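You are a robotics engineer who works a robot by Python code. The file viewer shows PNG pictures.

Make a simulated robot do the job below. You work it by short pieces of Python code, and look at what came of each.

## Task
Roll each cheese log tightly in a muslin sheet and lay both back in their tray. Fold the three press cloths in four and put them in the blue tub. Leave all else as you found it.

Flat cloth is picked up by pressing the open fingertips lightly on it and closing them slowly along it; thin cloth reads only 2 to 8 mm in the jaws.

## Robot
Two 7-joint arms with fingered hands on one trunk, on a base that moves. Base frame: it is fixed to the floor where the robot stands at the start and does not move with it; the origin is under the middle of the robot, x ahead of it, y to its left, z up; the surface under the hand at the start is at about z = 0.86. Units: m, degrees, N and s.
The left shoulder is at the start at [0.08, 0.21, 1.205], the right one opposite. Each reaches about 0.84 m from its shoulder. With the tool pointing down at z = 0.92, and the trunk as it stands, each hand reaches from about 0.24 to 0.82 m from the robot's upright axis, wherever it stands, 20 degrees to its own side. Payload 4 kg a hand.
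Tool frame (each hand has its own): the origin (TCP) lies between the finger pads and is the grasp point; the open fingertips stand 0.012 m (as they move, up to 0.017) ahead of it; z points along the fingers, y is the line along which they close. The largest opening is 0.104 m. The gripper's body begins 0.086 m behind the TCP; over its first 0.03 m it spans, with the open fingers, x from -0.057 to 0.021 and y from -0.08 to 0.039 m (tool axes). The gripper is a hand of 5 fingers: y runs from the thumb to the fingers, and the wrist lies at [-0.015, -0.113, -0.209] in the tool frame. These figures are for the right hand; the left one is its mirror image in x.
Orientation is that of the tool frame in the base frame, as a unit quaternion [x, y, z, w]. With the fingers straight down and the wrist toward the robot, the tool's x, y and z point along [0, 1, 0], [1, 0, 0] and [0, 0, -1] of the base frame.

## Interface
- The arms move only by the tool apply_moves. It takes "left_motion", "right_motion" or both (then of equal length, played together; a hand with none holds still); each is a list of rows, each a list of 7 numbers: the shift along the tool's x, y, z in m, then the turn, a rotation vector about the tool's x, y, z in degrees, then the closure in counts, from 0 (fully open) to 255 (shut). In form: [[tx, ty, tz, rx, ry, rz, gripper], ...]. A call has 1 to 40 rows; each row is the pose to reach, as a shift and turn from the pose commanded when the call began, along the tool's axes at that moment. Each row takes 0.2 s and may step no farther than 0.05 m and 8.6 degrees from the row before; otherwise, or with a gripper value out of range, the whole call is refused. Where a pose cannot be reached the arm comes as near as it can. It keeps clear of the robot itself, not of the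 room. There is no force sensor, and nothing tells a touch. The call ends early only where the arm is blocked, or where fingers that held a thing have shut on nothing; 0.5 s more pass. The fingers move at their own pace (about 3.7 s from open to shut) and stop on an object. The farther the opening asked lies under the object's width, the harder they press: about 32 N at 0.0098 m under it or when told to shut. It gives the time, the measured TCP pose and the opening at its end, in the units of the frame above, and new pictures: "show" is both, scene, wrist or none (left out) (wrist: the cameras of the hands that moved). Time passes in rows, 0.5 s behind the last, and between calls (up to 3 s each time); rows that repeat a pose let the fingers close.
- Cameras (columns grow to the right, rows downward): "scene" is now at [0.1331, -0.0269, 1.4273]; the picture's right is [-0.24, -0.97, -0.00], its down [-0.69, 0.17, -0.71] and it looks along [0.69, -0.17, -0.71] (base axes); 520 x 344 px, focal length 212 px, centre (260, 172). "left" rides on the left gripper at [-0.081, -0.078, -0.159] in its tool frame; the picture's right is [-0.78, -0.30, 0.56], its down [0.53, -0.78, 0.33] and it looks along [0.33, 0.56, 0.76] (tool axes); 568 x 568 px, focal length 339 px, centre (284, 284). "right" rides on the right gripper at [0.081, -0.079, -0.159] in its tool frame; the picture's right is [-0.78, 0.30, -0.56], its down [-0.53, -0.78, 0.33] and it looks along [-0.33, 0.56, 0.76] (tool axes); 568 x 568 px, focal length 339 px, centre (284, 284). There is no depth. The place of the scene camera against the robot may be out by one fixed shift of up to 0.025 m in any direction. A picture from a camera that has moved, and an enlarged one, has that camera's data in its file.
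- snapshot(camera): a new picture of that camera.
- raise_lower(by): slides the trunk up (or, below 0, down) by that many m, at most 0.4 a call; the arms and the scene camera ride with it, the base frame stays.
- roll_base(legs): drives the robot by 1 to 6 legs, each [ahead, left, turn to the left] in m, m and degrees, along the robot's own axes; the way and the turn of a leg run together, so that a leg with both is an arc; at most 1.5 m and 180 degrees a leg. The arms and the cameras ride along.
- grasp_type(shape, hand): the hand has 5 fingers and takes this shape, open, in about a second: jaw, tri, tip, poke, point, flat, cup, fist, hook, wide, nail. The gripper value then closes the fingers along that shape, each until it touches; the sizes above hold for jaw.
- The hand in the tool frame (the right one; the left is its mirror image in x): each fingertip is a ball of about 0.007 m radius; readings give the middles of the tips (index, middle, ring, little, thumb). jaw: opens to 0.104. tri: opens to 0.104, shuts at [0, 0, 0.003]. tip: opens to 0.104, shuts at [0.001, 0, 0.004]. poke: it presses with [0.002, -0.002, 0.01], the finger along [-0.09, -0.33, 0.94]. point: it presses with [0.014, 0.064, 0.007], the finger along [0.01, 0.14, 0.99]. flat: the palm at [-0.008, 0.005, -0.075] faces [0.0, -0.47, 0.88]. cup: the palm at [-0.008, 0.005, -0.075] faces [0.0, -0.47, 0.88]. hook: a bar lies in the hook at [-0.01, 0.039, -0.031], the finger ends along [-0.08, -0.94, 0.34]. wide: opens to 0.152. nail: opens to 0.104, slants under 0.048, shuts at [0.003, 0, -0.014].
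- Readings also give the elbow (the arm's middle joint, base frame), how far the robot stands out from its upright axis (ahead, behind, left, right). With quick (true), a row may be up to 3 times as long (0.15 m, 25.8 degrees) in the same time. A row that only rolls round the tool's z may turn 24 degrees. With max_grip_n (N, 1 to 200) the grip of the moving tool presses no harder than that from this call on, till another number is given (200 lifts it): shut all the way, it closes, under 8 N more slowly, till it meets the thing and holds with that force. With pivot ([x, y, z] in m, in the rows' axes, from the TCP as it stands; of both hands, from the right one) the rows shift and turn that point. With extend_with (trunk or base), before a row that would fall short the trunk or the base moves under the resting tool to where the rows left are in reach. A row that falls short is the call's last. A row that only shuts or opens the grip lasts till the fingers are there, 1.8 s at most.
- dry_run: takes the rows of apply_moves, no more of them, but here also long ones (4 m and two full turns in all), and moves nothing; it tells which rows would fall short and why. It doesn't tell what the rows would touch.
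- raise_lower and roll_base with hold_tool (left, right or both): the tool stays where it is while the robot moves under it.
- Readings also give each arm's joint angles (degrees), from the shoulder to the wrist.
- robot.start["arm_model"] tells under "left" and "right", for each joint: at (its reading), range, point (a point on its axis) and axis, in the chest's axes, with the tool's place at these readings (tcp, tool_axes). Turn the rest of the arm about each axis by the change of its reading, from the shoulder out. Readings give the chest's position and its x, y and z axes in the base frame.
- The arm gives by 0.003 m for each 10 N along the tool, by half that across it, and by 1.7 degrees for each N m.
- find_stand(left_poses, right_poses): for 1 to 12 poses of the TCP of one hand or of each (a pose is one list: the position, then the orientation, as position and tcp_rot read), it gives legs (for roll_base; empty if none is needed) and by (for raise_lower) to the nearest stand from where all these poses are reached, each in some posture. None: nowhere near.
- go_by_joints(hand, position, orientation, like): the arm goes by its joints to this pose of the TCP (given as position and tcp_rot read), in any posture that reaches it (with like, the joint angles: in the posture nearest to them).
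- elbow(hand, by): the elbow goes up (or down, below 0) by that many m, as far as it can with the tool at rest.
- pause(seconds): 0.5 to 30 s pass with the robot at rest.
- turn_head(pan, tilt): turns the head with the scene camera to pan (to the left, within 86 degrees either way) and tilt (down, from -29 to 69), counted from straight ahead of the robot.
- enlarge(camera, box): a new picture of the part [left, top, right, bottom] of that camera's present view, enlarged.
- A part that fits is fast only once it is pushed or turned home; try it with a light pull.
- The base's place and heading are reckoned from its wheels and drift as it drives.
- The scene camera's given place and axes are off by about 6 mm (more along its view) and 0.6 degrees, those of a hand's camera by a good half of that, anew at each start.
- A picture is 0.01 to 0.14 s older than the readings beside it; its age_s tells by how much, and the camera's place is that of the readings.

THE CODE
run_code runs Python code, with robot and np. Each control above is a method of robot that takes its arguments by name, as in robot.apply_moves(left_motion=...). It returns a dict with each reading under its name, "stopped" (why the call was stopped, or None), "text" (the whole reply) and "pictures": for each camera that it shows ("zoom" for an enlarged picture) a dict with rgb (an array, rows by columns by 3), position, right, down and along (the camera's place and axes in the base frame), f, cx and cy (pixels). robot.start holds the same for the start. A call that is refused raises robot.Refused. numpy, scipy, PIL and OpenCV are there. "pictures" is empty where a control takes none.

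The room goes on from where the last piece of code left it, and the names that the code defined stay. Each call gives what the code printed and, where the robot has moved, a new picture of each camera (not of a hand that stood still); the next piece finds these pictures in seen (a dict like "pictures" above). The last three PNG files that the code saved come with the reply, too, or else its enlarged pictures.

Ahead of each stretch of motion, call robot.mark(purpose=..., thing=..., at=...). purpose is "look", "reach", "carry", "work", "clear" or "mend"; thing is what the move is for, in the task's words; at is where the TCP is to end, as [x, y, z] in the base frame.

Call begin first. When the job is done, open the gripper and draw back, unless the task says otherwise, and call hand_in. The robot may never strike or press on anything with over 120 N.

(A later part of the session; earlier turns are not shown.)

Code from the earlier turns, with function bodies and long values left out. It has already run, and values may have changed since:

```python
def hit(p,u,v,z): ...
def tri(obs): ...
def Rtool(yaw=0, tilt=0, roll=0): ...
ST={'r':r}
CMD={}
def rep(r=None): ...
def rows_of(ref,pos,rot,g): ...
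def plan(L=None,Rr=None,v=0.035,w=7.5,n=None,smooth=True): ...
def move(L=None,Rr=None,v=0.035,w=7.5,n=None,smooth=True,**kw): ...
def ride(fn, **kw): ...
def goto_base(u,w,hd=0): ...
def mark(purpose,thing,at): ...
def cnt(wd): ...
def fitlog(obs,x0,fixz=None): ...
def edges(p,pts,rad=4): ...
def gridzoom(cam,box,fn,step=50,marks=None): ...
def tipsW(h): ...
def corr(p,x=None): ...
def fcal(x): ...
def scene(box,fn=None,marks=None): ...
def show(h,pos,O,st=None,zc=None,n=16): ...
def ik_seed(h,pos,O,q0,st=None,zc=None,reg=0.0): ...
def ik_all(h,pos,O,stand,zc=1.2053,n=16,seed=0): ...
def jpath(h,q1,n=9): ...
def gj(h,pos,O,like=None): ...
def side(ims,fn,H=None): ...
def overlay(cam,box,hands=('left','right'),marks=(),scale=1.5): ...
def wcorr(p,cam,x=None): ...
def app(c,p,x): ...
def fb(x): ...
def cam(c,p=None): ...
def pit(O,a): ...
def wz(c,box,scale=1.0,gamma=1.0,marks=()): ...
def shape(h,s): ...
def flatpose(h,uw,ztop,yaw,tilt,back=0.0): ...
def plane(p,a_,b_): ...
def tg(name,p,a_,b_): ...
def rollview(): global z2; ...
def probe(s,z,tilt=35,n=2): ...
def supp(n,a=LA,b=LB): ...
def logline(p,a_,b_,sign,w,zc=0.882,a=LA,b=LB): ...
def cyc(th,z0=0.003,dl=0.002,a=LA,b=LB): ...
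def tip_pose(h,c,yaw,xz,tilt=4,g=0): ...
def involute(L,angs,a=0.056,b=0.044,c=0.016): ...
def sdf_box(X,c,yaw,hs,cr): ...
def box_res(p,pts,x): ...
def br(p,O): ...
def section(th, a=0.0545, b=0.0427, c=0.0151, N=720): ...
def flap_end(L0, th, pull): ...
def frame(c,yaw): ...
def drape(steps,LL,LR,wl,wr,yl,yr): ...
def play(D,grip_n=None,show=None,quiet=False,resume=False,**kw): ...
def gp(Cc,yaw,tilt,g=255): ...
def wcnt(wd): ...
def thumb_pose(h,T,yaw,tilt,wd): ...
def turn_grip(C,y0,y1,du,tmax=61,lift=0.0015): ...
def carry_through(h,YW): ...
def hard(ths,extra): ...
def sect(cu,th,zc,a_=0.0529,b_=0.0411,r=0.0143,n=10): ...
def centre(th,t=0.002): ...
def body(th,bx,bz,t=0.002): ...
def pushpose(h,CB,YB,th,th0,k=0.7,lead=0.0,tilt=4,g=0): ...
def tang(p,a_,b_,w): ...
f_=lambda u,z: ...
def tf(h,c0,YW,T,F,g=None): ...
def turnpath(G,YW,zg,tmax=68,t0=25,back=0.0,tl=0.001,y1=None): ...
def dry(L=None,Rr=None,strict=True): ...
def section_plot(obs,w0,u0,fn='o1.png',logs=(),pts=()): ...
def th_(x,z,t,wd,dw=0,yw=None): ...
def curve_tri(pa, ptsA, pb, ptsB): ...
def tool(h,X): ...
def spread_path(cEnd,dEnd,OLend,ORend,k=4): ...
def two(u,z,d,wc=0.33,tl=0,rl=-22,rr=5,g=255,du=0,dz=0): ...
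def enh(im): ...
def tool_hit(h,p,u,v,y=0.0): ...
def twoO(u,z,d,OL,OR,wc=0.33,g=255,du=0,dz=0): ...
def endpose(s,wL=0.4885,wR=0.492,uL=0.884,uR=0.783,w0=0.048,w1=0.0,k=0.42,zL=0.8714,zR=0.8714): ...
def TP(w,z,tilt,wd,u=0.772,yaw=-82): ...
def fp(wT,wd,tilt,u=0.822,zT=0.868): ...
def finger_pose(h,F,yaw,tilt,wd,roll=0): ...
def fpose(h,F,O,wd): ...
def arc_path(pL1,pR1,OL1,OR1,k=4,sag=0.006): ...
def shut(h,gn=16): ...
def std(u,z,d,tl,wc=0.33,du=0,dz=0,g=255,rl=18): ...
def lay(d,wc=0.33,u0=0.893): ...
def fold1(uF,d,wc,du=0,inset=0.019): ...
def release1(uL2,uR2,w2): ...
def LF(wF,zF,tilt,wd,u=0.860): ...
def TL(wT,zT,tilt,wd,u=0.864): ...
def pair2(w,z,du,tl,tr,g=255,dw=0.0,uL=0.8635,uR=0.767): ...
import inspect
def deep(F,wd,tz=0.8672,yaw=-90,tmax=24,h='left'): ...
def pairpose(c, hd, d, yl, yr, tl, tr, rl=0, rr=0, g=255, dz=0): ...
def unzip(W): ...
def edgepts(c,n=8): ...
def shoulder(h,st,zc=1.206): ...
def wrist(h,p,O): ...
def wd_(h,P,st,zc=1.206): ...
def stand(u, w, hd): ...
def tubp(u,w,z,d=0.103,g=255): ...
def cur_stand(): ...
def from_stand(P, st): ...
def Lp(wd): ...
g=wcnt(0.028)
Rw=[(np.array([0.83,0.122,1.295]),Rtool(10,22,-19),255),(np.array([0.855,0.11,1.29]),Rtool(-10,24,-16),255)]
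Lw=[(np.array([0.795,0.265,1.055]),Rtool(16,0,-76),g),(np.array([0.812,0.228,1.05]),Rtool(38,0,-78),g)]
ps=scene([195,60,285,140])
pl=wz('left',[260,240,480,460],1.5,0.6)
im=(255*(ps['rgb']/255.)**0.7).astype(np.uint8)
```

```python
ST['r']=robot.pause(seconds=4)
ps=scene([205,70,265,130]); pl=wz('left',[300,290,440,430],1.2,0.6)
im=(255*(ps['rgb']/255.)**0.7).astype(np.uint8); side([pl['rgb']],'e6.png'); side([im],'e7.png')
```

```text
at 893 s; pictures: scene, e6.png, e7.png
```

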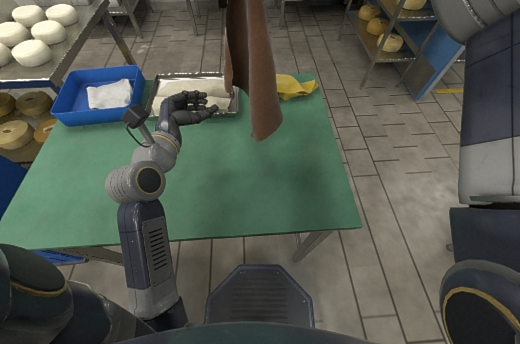

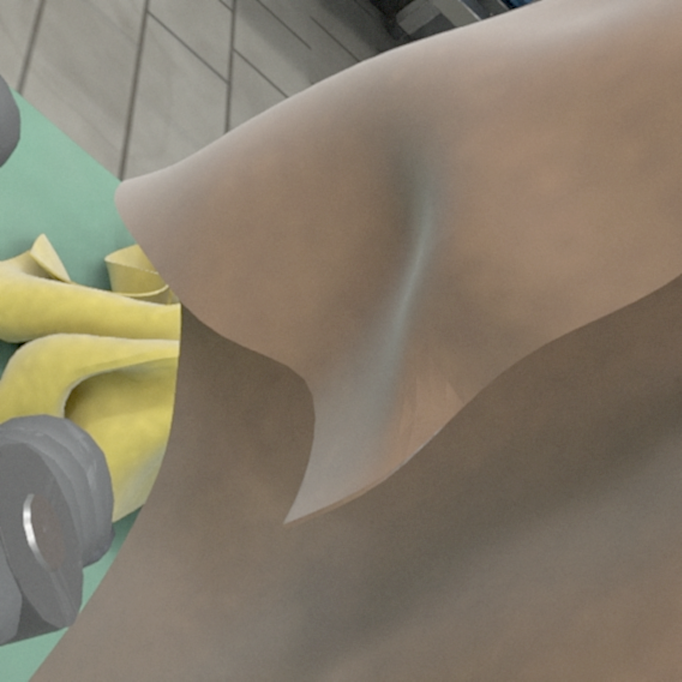

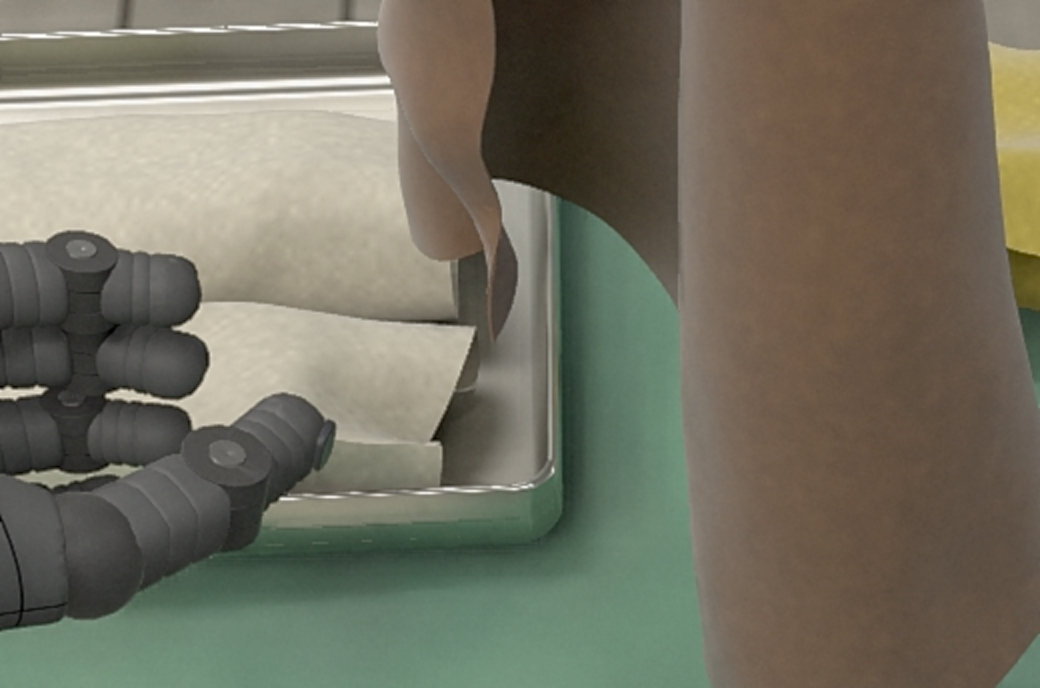

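```python
X,e=tri([(ps,494,343),(pl,285,522)]); print(X,e,tool('left',X))
print('upper'); E1=curve_tri(pl,[(370,490),(450,420),(530,355),(660,283)],ps,[(494,343),(489,290),(494,255),(501,215),(495,185),(483,155),(487,110),(496,50),(493,0)])
print('lower'); E2=curve_tri(pl,[(305,470),(313,410),(290,366),(220,335)],ps,[(494,343),(508,315),(517,275),(510,240),(497,225),(480,252),(440,260),(412,235)])
```

```text
[0.8216 0.1732 1.0471] [array([1.3, 6.7]), array([ 5.2, -9.2])] [-0.0075 -0.026   0.0494]
upper
(370, 490) [0.8188 0.1727 1.0593] err 0.7 [491. 311.]
(450, 420) [0.8253 0.1706 1.07  ] err 0.6 [496. 244.]
(530, 355) [0.8293 0.17   1.0817] err 0.5 [493. 179.]
(660, 283) [0.8305 0.1688 1.0989] err 0.3 [489.  96.]
lower
(305, 470) [0.8304 0.171  1.0474] err 0.3 [506. 318.]
(313, 410) [0.8433 0.169  1.047 ] err 0.3 [517. 276.]
(290, 366) [0.8535 0.17   1.0437] err 0.5 [513. 256.]
(220, 335) [0.8685 0.1713 1.0303] err 0.4 [514. 260.]
at 893 s; pictures: none, as the robot has not moved
```

```python
O=Rtool(58,0,-80); g=wcnt(0.026)
Lw=[(np.array([0.797,0.205,1.056]),Rtool(50,0,-79),g),(np.array([0.806,0.178,1.059]),O,g)]
dry(Lw)
move(Lw,n=[3,3])
ps=scene([205,70,265,130]); pl=wz('left',[240,280,400,440],1.2,0.6)
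im=(255*(ps['rgb']/255.)**0.7).astype(np.uint8); side([pl['rgb']],'e8.png'); side([im],'e9.png')
```

```text
every row is in reach
t=895.9 stopped: None base [ 0.3186  0.1393 -3.4   ] chest z 1.205
  left [0.8057 0.178  1.0588] ytr [ 57.9   0.  -80. ] err mm [-0.3 -0.  -0.2] w 0.0264 elbow [0.33 0.28 0.92] q [ 51 -18 -82 123 -62 -45 120]
  right [0.854  0.1101 1.2896] ytr [-10.   24.2 -16.2] err mm [-1.   0.1 -0.4] w 0.0000 elbow [ 0.66 -0.11  1.32] q [   0  113  -68   79   42 -112   55]
at 896 s; pictures: scene, left, e8.png, e9.png
```

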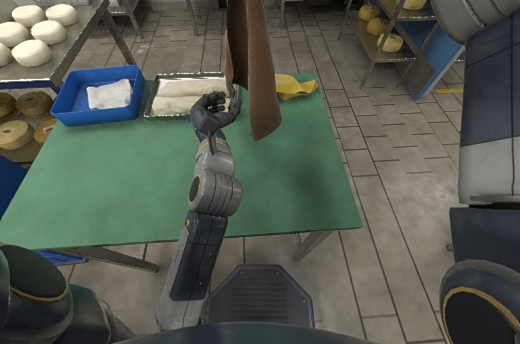

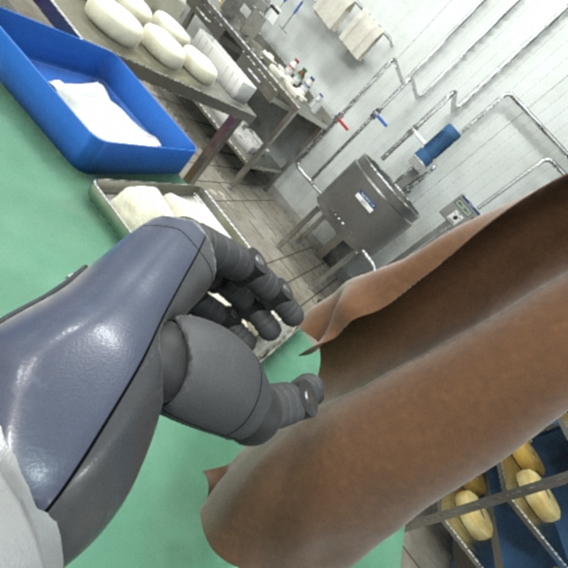

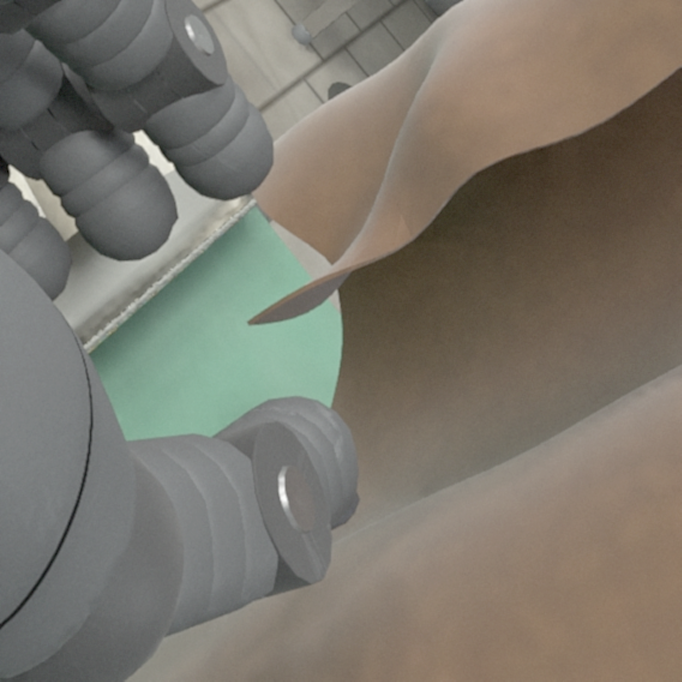

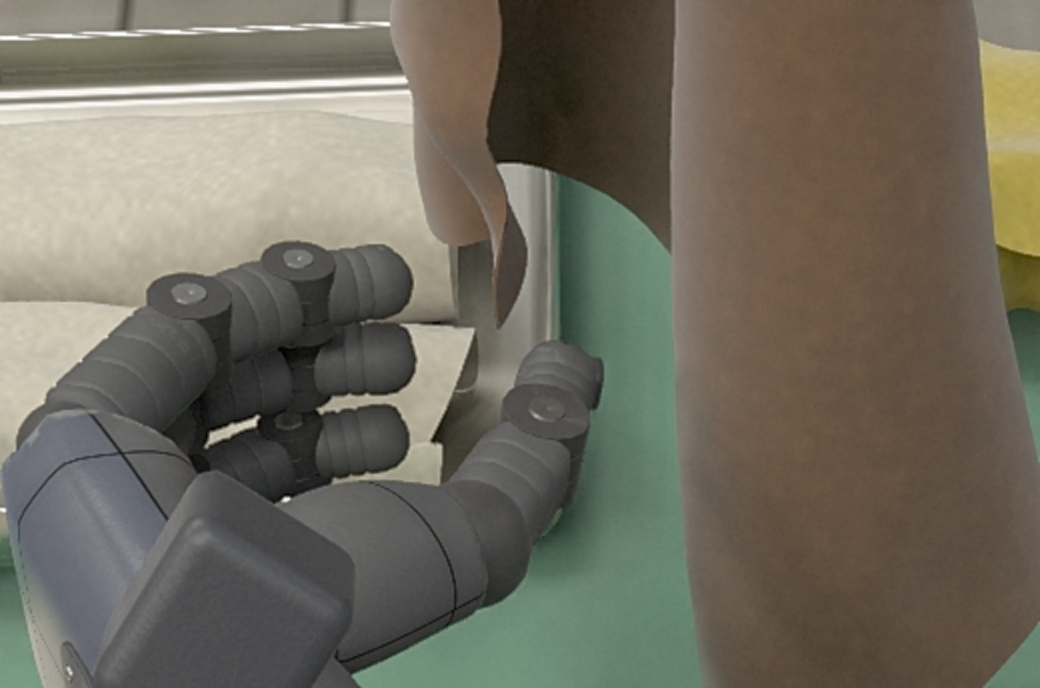

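```python
X,e=tri([(ps,498,329),(pl,248,323)]); print(X,e,tool('left',X))
tgt=X+[0.013,-0.001,0.011]
move([(tgt,O,g)],n=[4],quiet=True)
ps=scene([205,70,265,130]); pl=wz('left',[220,280,380,440],1.2,0.6)
im=(255*(ps['rgb']/255.)**0.7).astype(np.uint8); side([pl['rgb'],im],'f1.png',682)
```

```text
[0.8289 0.1716 1.0444] [array([6.4, 7. ]), array([  2.4, -12.7])] [0.0102 0.0069 0.0252]
at 897 s; pictures: scene, left, f1.png
```

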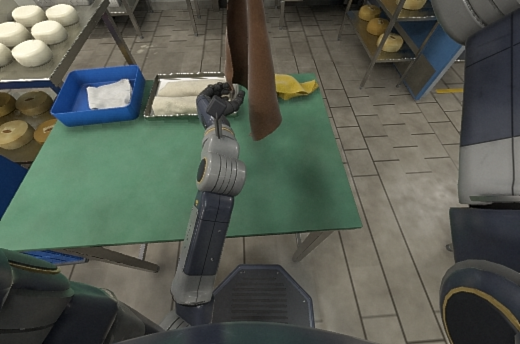

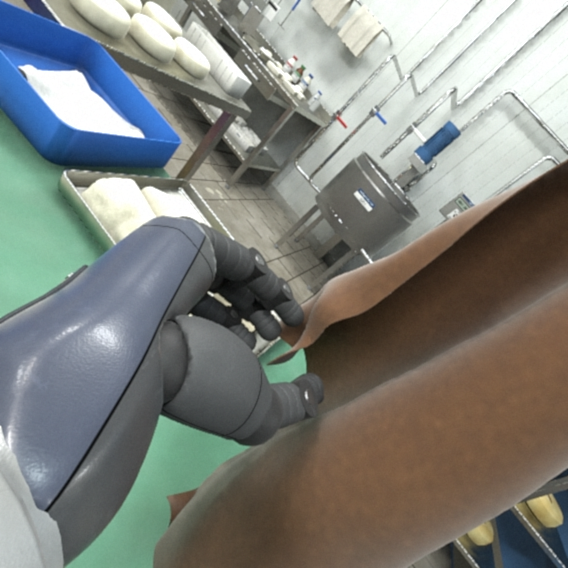

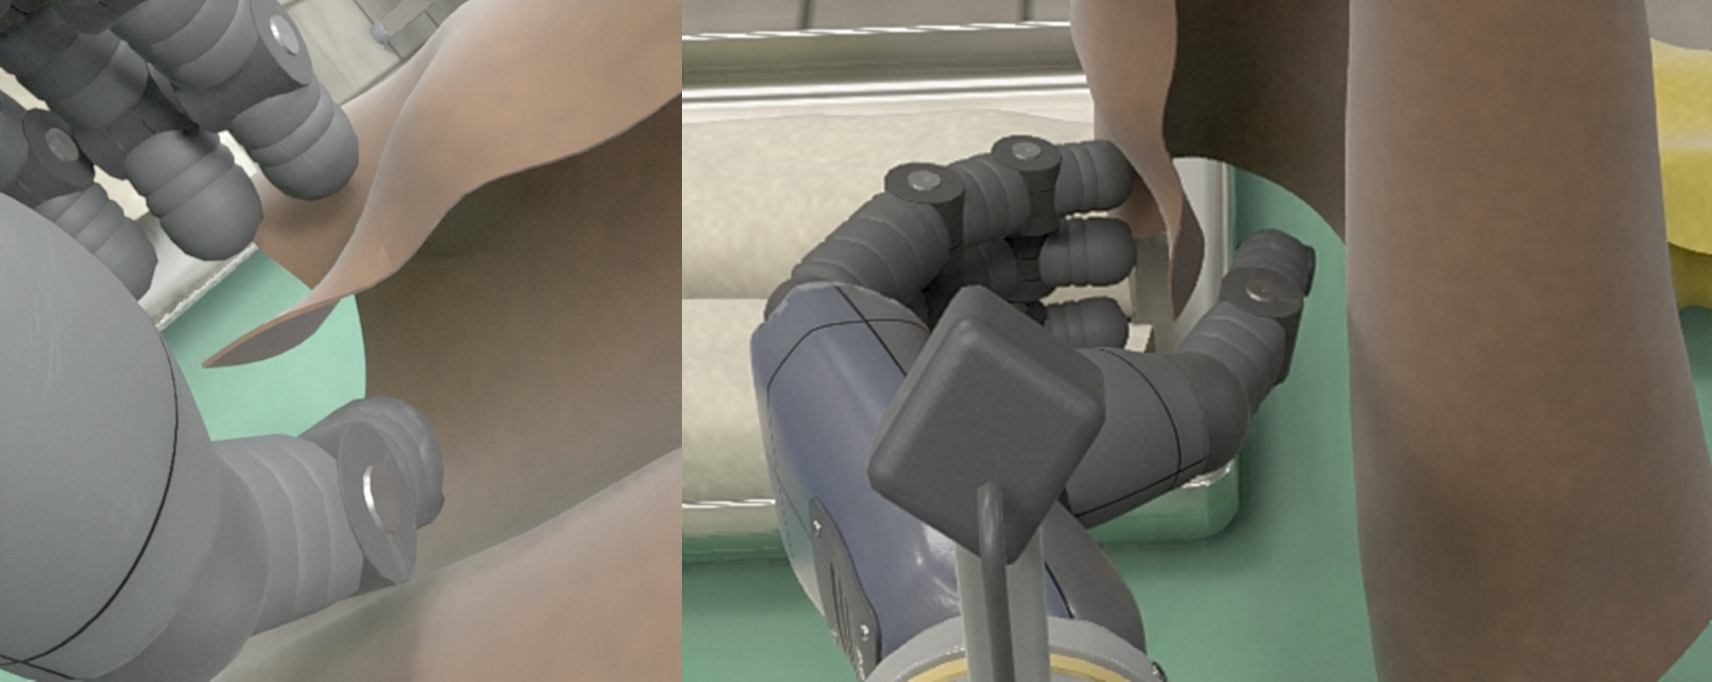

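```python
move([(tgt+[-0.003,0.001,0],O,wcnt(0.015))],n=[2],quiet=True)
shut('left',16)
pl=wz('left',[220,280,380,440],1.2,0.6); side([pl['rgb']],'f2.png')
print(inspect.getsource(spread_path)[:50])
Lw,Rw=spread_path([0.80,0.20,1.19],0.225,Rtool(0,0,-18),Rtool(0,0,18))
for a,b in zip(Lw,Rw): print(np.round(a[0],3),np.round(b[0],3),round(np.linalg.norm(a[0]-b[0]),3))
print(np.linalg.norm(CMD['left'][0]-CMD['right'][0]))
dry(Lw,Rw,strict=False)
```

```text
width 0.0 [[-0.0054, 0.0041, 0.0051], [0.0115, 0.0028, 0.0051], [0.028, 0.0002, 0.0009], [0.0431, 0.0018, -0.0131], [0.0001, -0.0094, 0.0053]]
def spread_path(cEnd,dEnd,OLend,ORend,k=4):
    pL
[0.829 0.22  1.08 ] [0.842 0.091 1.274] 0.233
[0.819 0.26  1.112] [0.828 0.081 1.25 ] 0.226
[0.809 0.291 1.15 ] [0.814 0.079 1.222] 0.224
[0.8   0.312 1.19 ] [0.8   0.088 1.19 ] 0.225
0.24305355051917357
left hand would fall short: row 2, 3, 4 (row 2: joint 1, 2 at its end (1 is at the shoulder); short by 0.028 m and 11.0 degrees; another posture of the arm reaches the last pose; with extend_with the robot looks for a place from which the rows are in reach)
at 900 s; pictures: scene, left, f2.png
```

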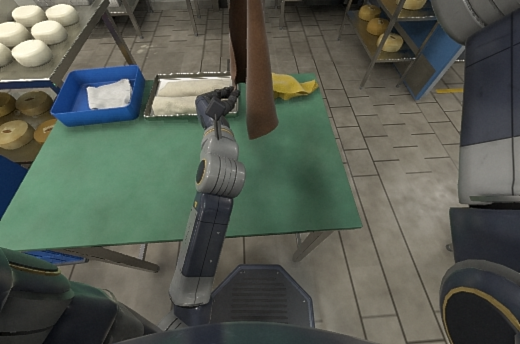

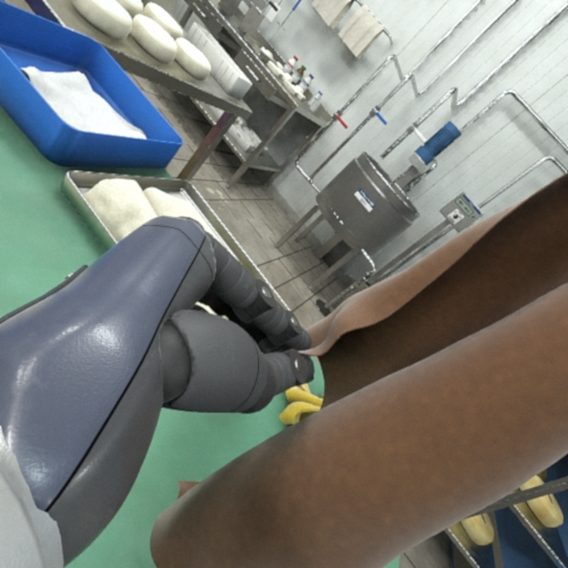

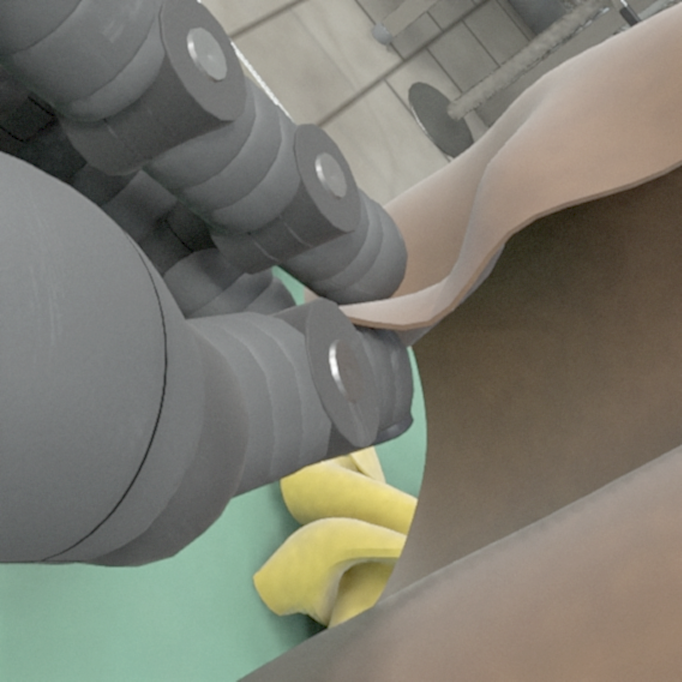

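```python
Lw=[(np.array([0.828,0.215,1.068]),Rtool(36,0,-78),255),(np.array([0.815,0.258,1.10]),Rtool(12,0,-72),255),(np.array([0.806,0.298,1.145]),Rtool(2,0,-46),255),(np.array([0.80,0.32,1.195]),Rtool(0,0,-18),255)]
Rw=[(np.array([0.848,0.10,1.275]),Rtool(-7,18,-8),255),(np.array([0.835,0.085,1.255]),Rtool(-4,12,1),255),(np.array([0.817,0.078,1.228]),Rtool(-2,6,10),255),(np.array([0.80,0.08,1.195]),Rtool(0,0,18),255)]
for a,b in zip(Lw,Rw): print(round(np.linalg.norm(a[0]-b[0]),3))
dry(Lw,Rw,strict=False)
```

```text
0.238
0.233
0.235
0.24
every row is in reach
at 901 s; pictures: scene
```

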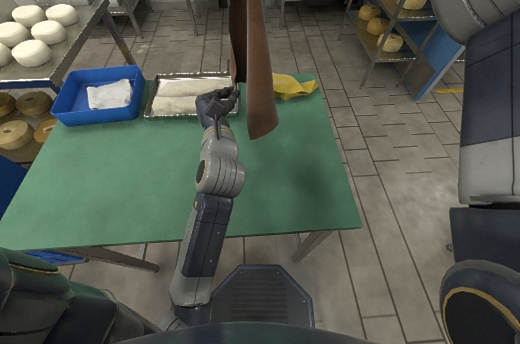

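```python
mark('work','brown press cloth: spread it',[0.80,0.32,1.195])
move(Lw,Rw,n=[4,4,4,4],resume=True)
```

```text
t=905.6 stopped: None base [ 0.3186  0.1393 -3.4   ] chest z 1.205
  left [0.8005 0.3198 1.1942] ytr [ -0.2   0.2 -18.1] err mm [ 0.5 -0.2 -0.8] w 0.0000 elbow [0.59 0.58 1.17] q [  54   87  -42  105   79 -100   52]
  right [0.7992 0.0798 1.1949] ytr [ 0.1 -0.  17.7] err mm [-0.8 -0.2 -0.1] w 0.0000 elbow [ 0.64 -0.23  1.21] q [ 26  93 -51  99  70 -99  68]
at 906 s; pictures: scene, right, left
```

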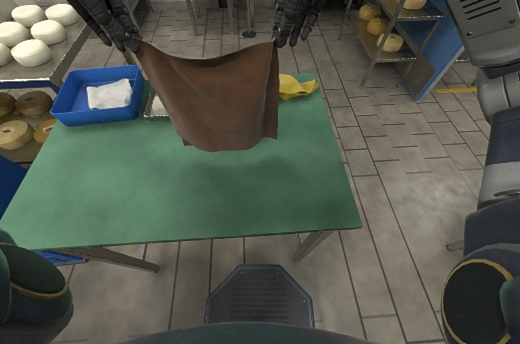

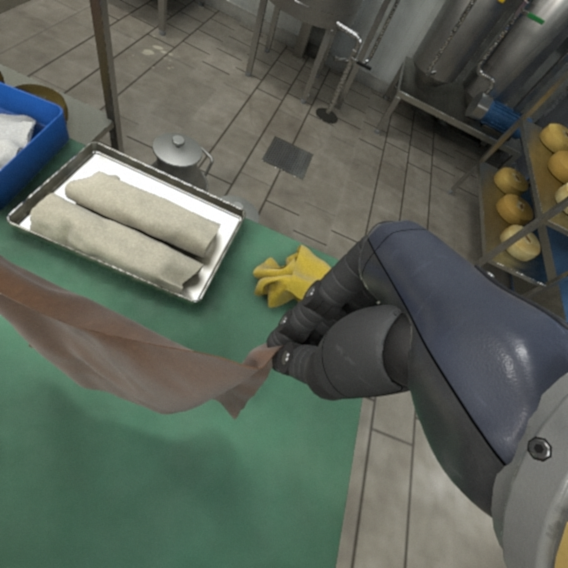

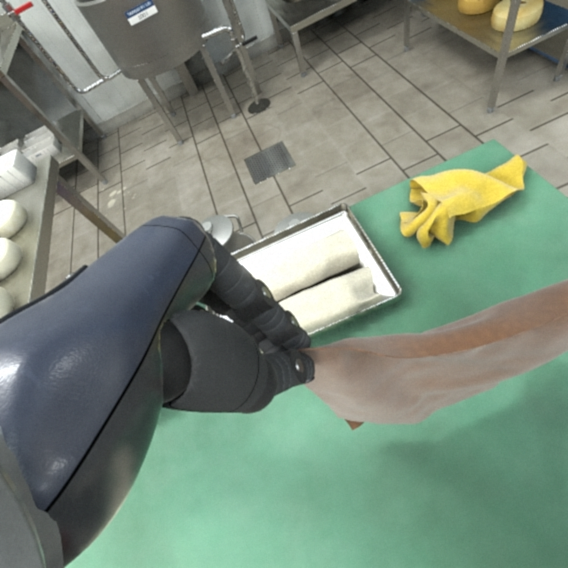

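```python
a,b=std(0.80,1.195,0.256,0,wc=0.20)
move([a],[b],n=[3],resume=True)
ps=scene([110,20,310,165],'f3.png')
```

```text
t=907.9 stopped: None base [ 0.3186  0.1393 -3.4   ] chest z 1.205
  left [0.8006 0.3285 1.194 ] ytr [ -0.2   0.2 -18.2] err mm [ 0.6  0.5 -1. ] w 0.0000 elbow [0.58 0.59 1.17] q [  55   86  -42  104   79 -101   50]
  right [0.7992 0.0723 1.1946] ytr [ 0.1 -0.  17.7] err mm [-0.8  0.3 -0.4] w 0.0000 elbow [ 0.64 -0.24  1.21] q [ 27  93 -50 100  70 -99  67]
at 908 s; pictures: scene, right, left, f3.png
```

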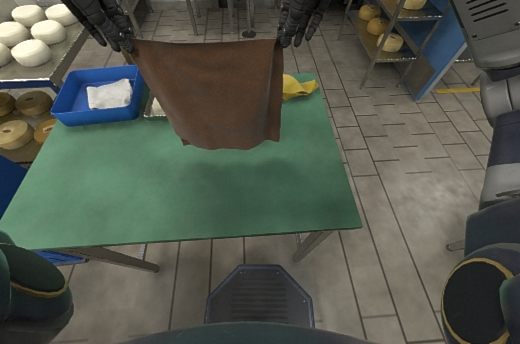

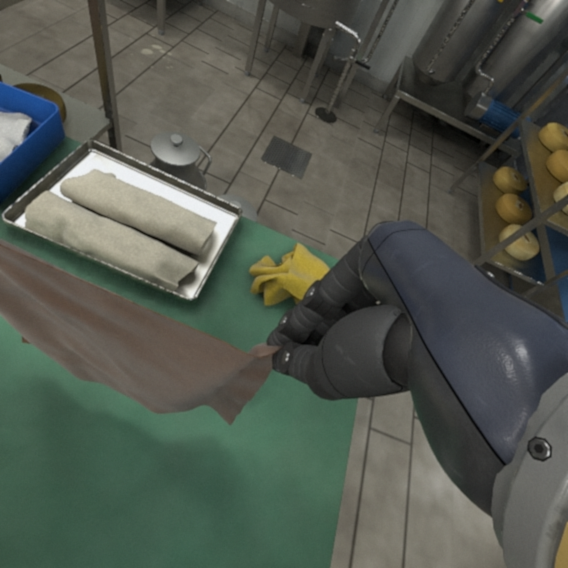

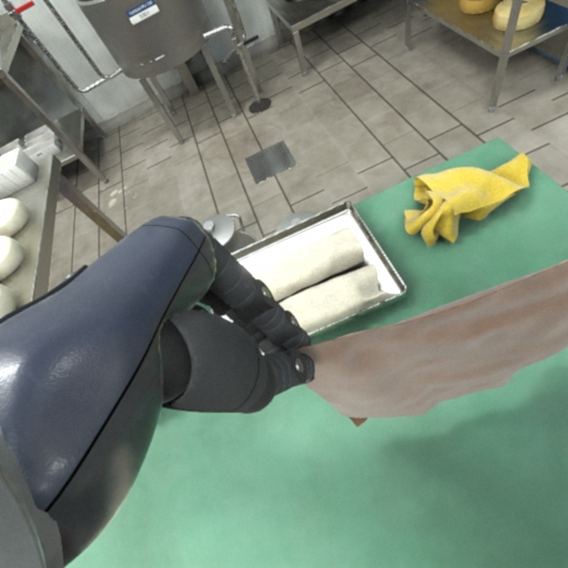

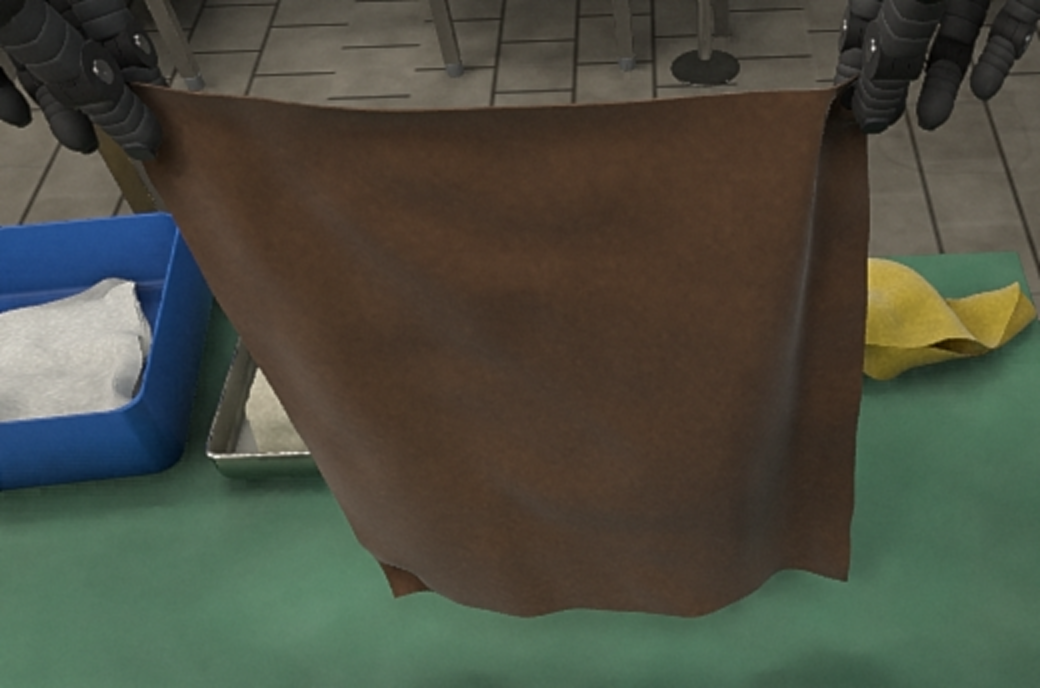

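```python
ps=scene([110,20,310,165]); pr=wz('right',[180,360,280,460],0.8,0.8); pl=wz('left',[310,370,410,470],0.8,0.8)
side([pl['rgb'],pr['rgb']],'f4.png'); side([ps['rgb']],'f5.png')
p0=cam('right'); p1=cam('left')
print(tri([(ps,848,580),(p0,231,423)]),tri([(ps,394,598),(p1,358,427)]))
```

```text
(array([0.8039, 0.0549, 0.905 ]), [array([ 1.3, -0.1]), array([-0.5, -0.3])]) (array([0.7936, 0.3229, 0.9203]), [array([-0.,  0.]), array([-0.,  0.])])
at 908 s; pictures: f4.png, f5.png
```

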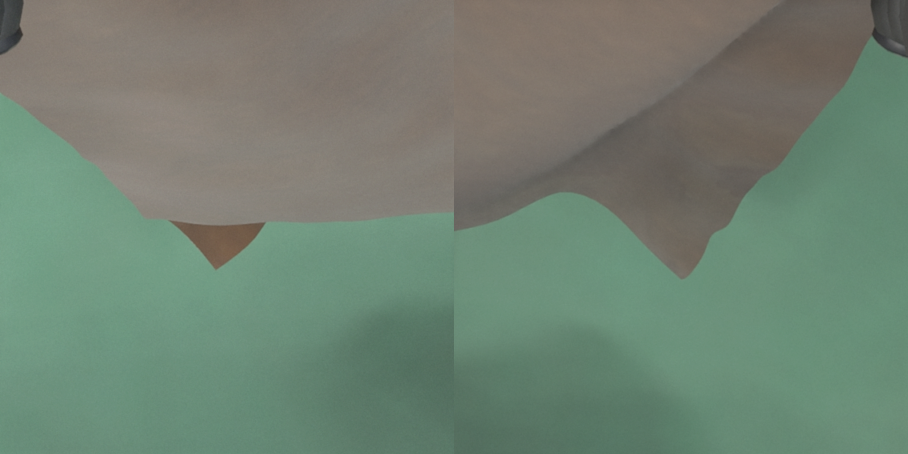

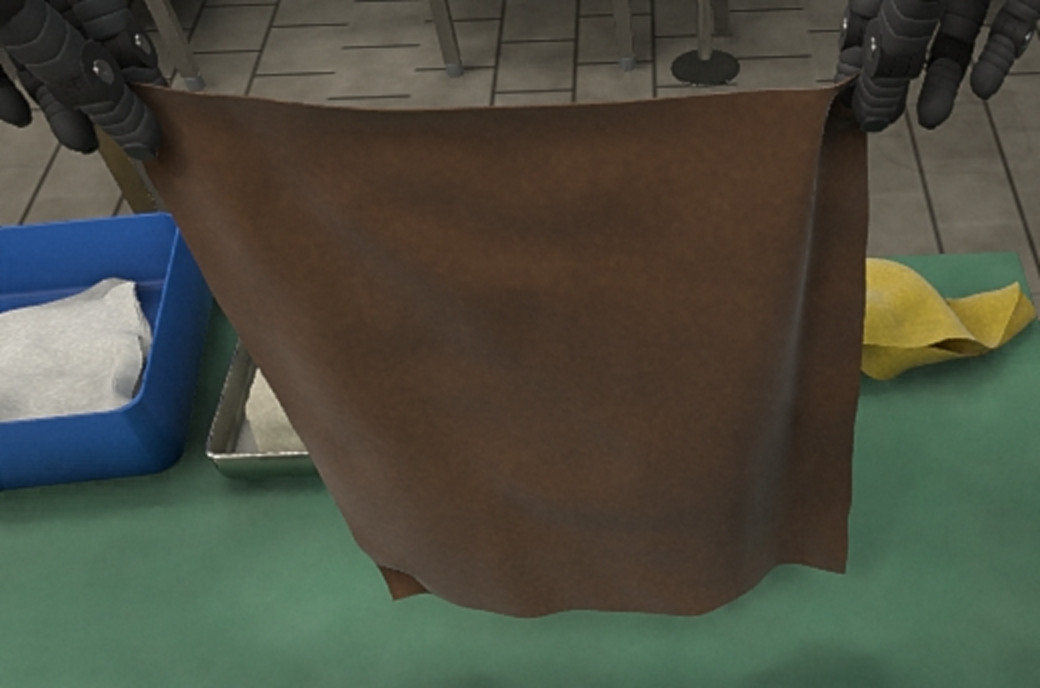

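```python
def lay2(d,wc,u0=0.893,dz=0.012):
    W=[std(u0-0.027,1.165+dz,d-0.002,-2,wc),std(u0,1.138+dz,d,-5,wc),std(u0-0.057,1.105+dz,d,-3,wc),std(u0-0.127,1.05+dz*0.8,d,0,wc),std(u0-0.184,1.0+dz*0.6,d,2,wc),std(u0-0.217,0.968+dz*0.4,d,2,wc)]
    Lw,Rw=unzip(W); dry(Lw,Rw); return Lw,Rw
mark('work','brown press cloth: lay the first half',[0.676,0.33,0.973])
d=0.259; wc=0.20
Lw,Rw=lay2(d,wc)
move(Lw,Rw,n=[4,3,4,4,3,3],resume=True)
```

```text
every row is in reach
t=913.8 stopped: None base [ 0.3186  0.1393 -3.4   ] chest z 1.205
  left [0.676  0.3292 0.9723] ytr [ -0.    2.1 -18.2] err mm [ 0.  -0.3 -0.5] w 0.0000 elbow [0.35 0.52 0.97] q [104  37 -89 141  48 -86  31]
  right [0.6753 0.0702 0.9727] ytr [-0.2  1.8 17.9] err mm [-0.7 -0.3 -0.1] w 0.0000 elbow [ 0.53 -0.28  1.05] q [ 47  58 -92 136  30 -88  82]
at 914 s; pictures: scene, right, left
```

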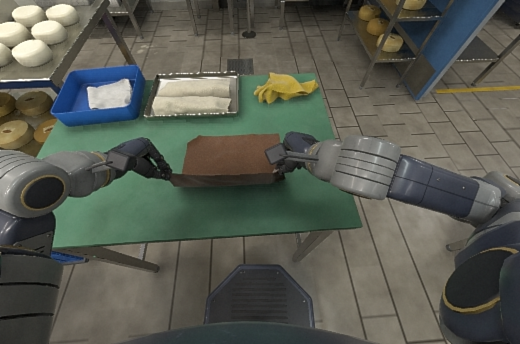

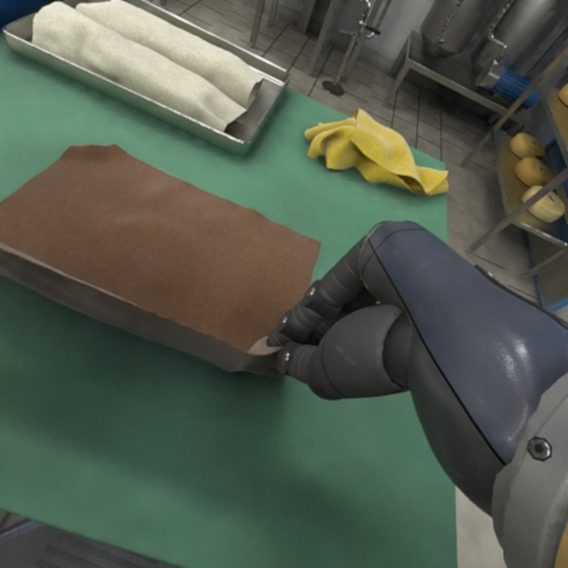

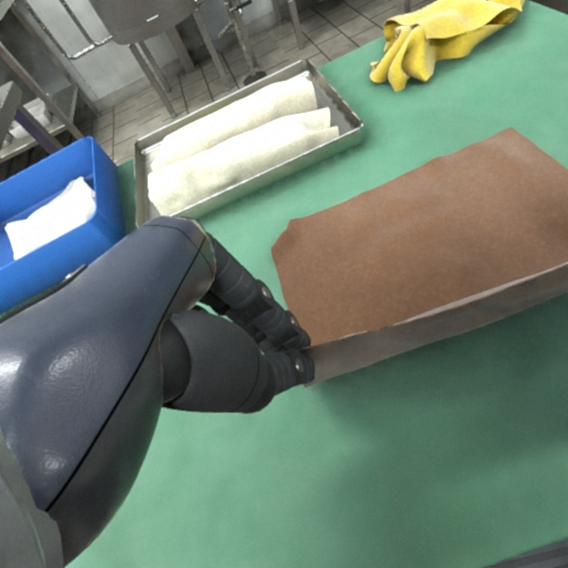

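```python
q=scene([80,60,400,272],'s.png')
print(q['rgb'].shape)
a=wz('left',[0,0,568,568],1.0); b=wz('right',[0,0,568,568],1.0)
side([a['rgb'],b['rgb']],'w.png')
rep()
```

```text
(688, 1040, 3)
t=913.8 stopped: None base [ 0.3186  0.1393 -3.4   ] chest z 1.205
  left [0.676  0.3292 0.9723] ytr [ -0.    2.1 -18.2] err mm [ 0.  -0.3 -0.5] w 0.0000 elbow [0.35 0.52 0.97] q [104  37 -89 141  48 -86  31]
  right [0.6753 0.0702 0.9727] ytr [-0.2  1.8 17.9] err mm [-0.7 -0.3 -0.1] w 0.0000 elbow [ 0.53 -0.28  1.05] q [ 47  58 -92 136  30 -88  82]
at 914 s; pictures: s.png, w.png
```

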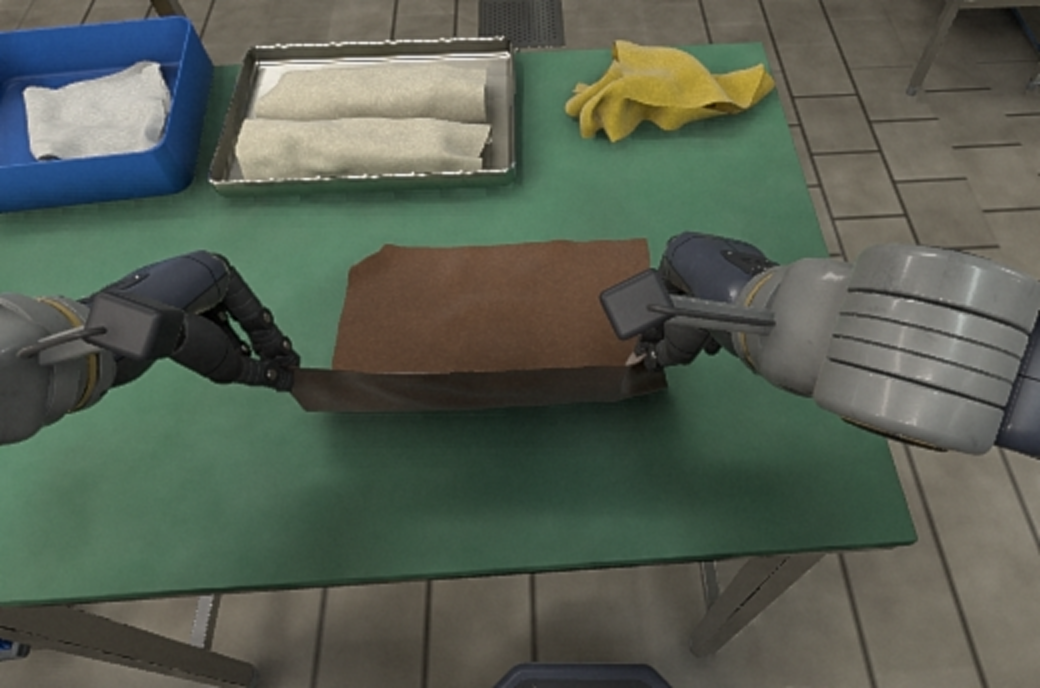

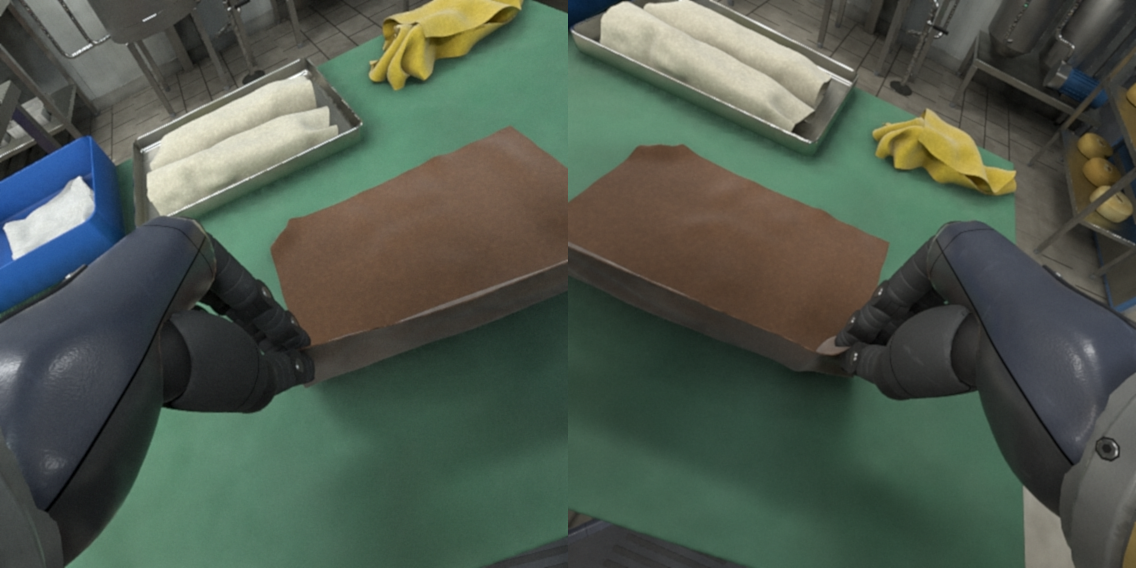

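```python
for px in [(647,239),(560,240),(480,246),(386,244),(349,270),(334,368),(305,411),(620,400),(667,388)]:
    print(px,np.round(hit(q,*px,0.863),4))
for px in [(510,126),(440,156),(290,219),(271,249),(290,320)]:
    print('L',px,np.round(hit(a,*px,0.863),4))
for px in [(889-568,242),(822-568,209),(682-568,145),(640-568,146),(570-568,202),(880-568,285)]:
    print('R',px,np.round(hit(b,*px,0.863),4))
a2=wz('left',[240,180,360,300],1.0,0.8); b2=wz('right',[30,100,150,220],1.0,0.8); c2=scene([175,125,225,158])
side([a2['rgb'],b2['rgb'],c2['rgb']],'w.png',500)
```

```text
(647, 239) [0.87   0.0452 0.863 ]
(560, 240) [0.8735 0.1313 0.863 ]
(480, 246) [0.8703 0.2101 0.863 ]
(386, 244) [0.878  0.3026 0.863 ]
(349, 270) [0.8477 0.3353 0.863 ]
(334, 368) [0.7393 0.3362 0.863 ]
(305, 411) [0.6982 0.3557 0.863 ]
(620, 400) [0.6936 0.0866 0.863 ]
(667, 388) [0.7029 0.0448 0.863 ]
L (510, 126) [0.8695 0.0475 0.863 ]
L (440, 156) [0.8708 0.125  0.863 ]
L (290, 219) [0.8755 0.3012 0.863 ]
L (271, 249) [0.8454 0.3332 0.863 ]
L (290, 320) [0.7542 0.3389 0.863 ]
R (321, 242) [0.8708 0.0463 0.863 ]
R (254, 209) [0.8742 0.1329 0.863 ]
R (114, 145) [0.874  0.3018 0.863 ]
R (72, 146) [0.8469 0.3319 0.863 ]
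R (2, 202) [0.7514 0.3331 0.863 ]
R (312, 285) [0.8073 0.0418 0.863 ]
at 914 s; pictures: w.png
```

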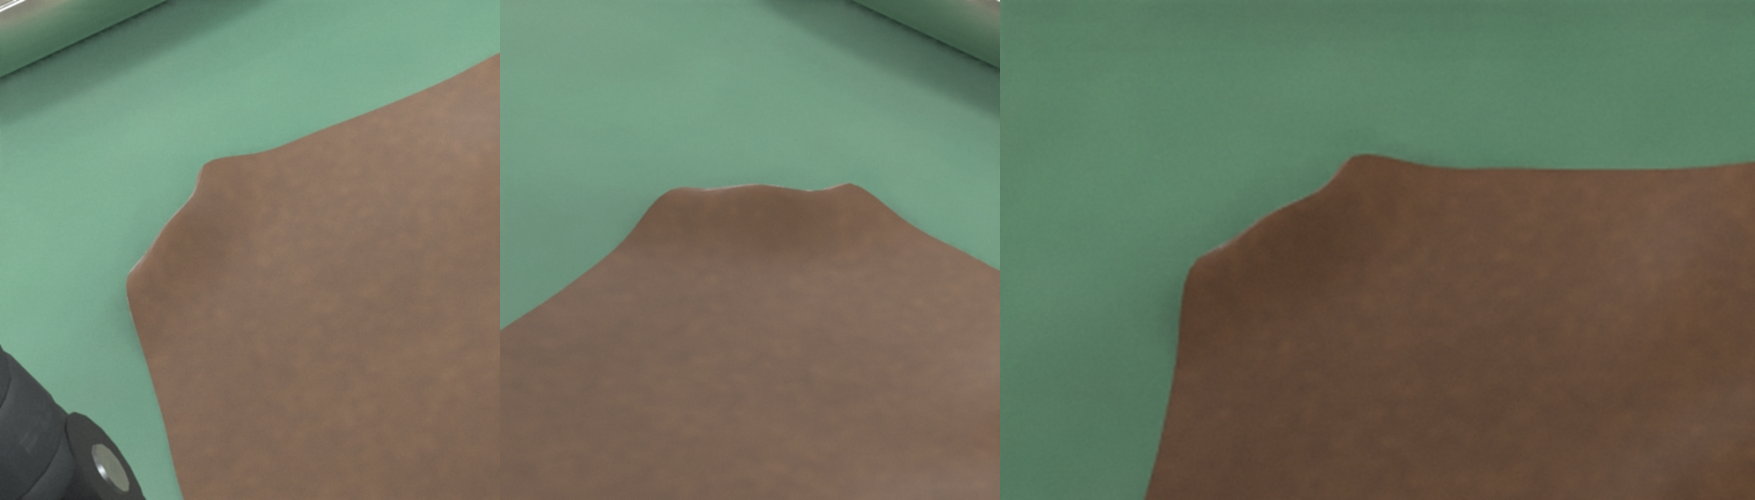

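```python
Lw,Rw=fold1(0.871,0.259,0.1995,inset=0.019)
mark('work','brown press cloth, first fold',Lw[-1][0])
move(Lw,Rw,n=[3,4,4,4],resume=True)
q=scene([140,100,320,219],'s.png')
a=wz('left',[150,150,568,568],0.8); b=wz('right',[0,150,418,568],0.8)
side([a['rgb'],b['rgb']],'w.png')
```

```text
every row is in reach
t=917.4 stopped: None base [ 0.3186  0.1393 -3.4   ] chest z 1.204
  left [0.8523 0.3293 0.8832] ytr [ -0.  -21.7 -15.2] err mm [ 0.3  0.3 -0.8] w 0.0000 elbow [0.56 0.54 1.03] q [ 51  57 -69  82  60 -82  26]
  right [0.8514 0.0697 0.8837] ytr [ -0.3 -21.8  14.9] err mm [-0.6 -0.3 -0.3] w 0.0000 elbow [ 0.61 -0.22  1.08] q [ 25  65 -77  75  63 -74  45]
at 918 s; pictures: scene, right, left, s.png, w.png
```

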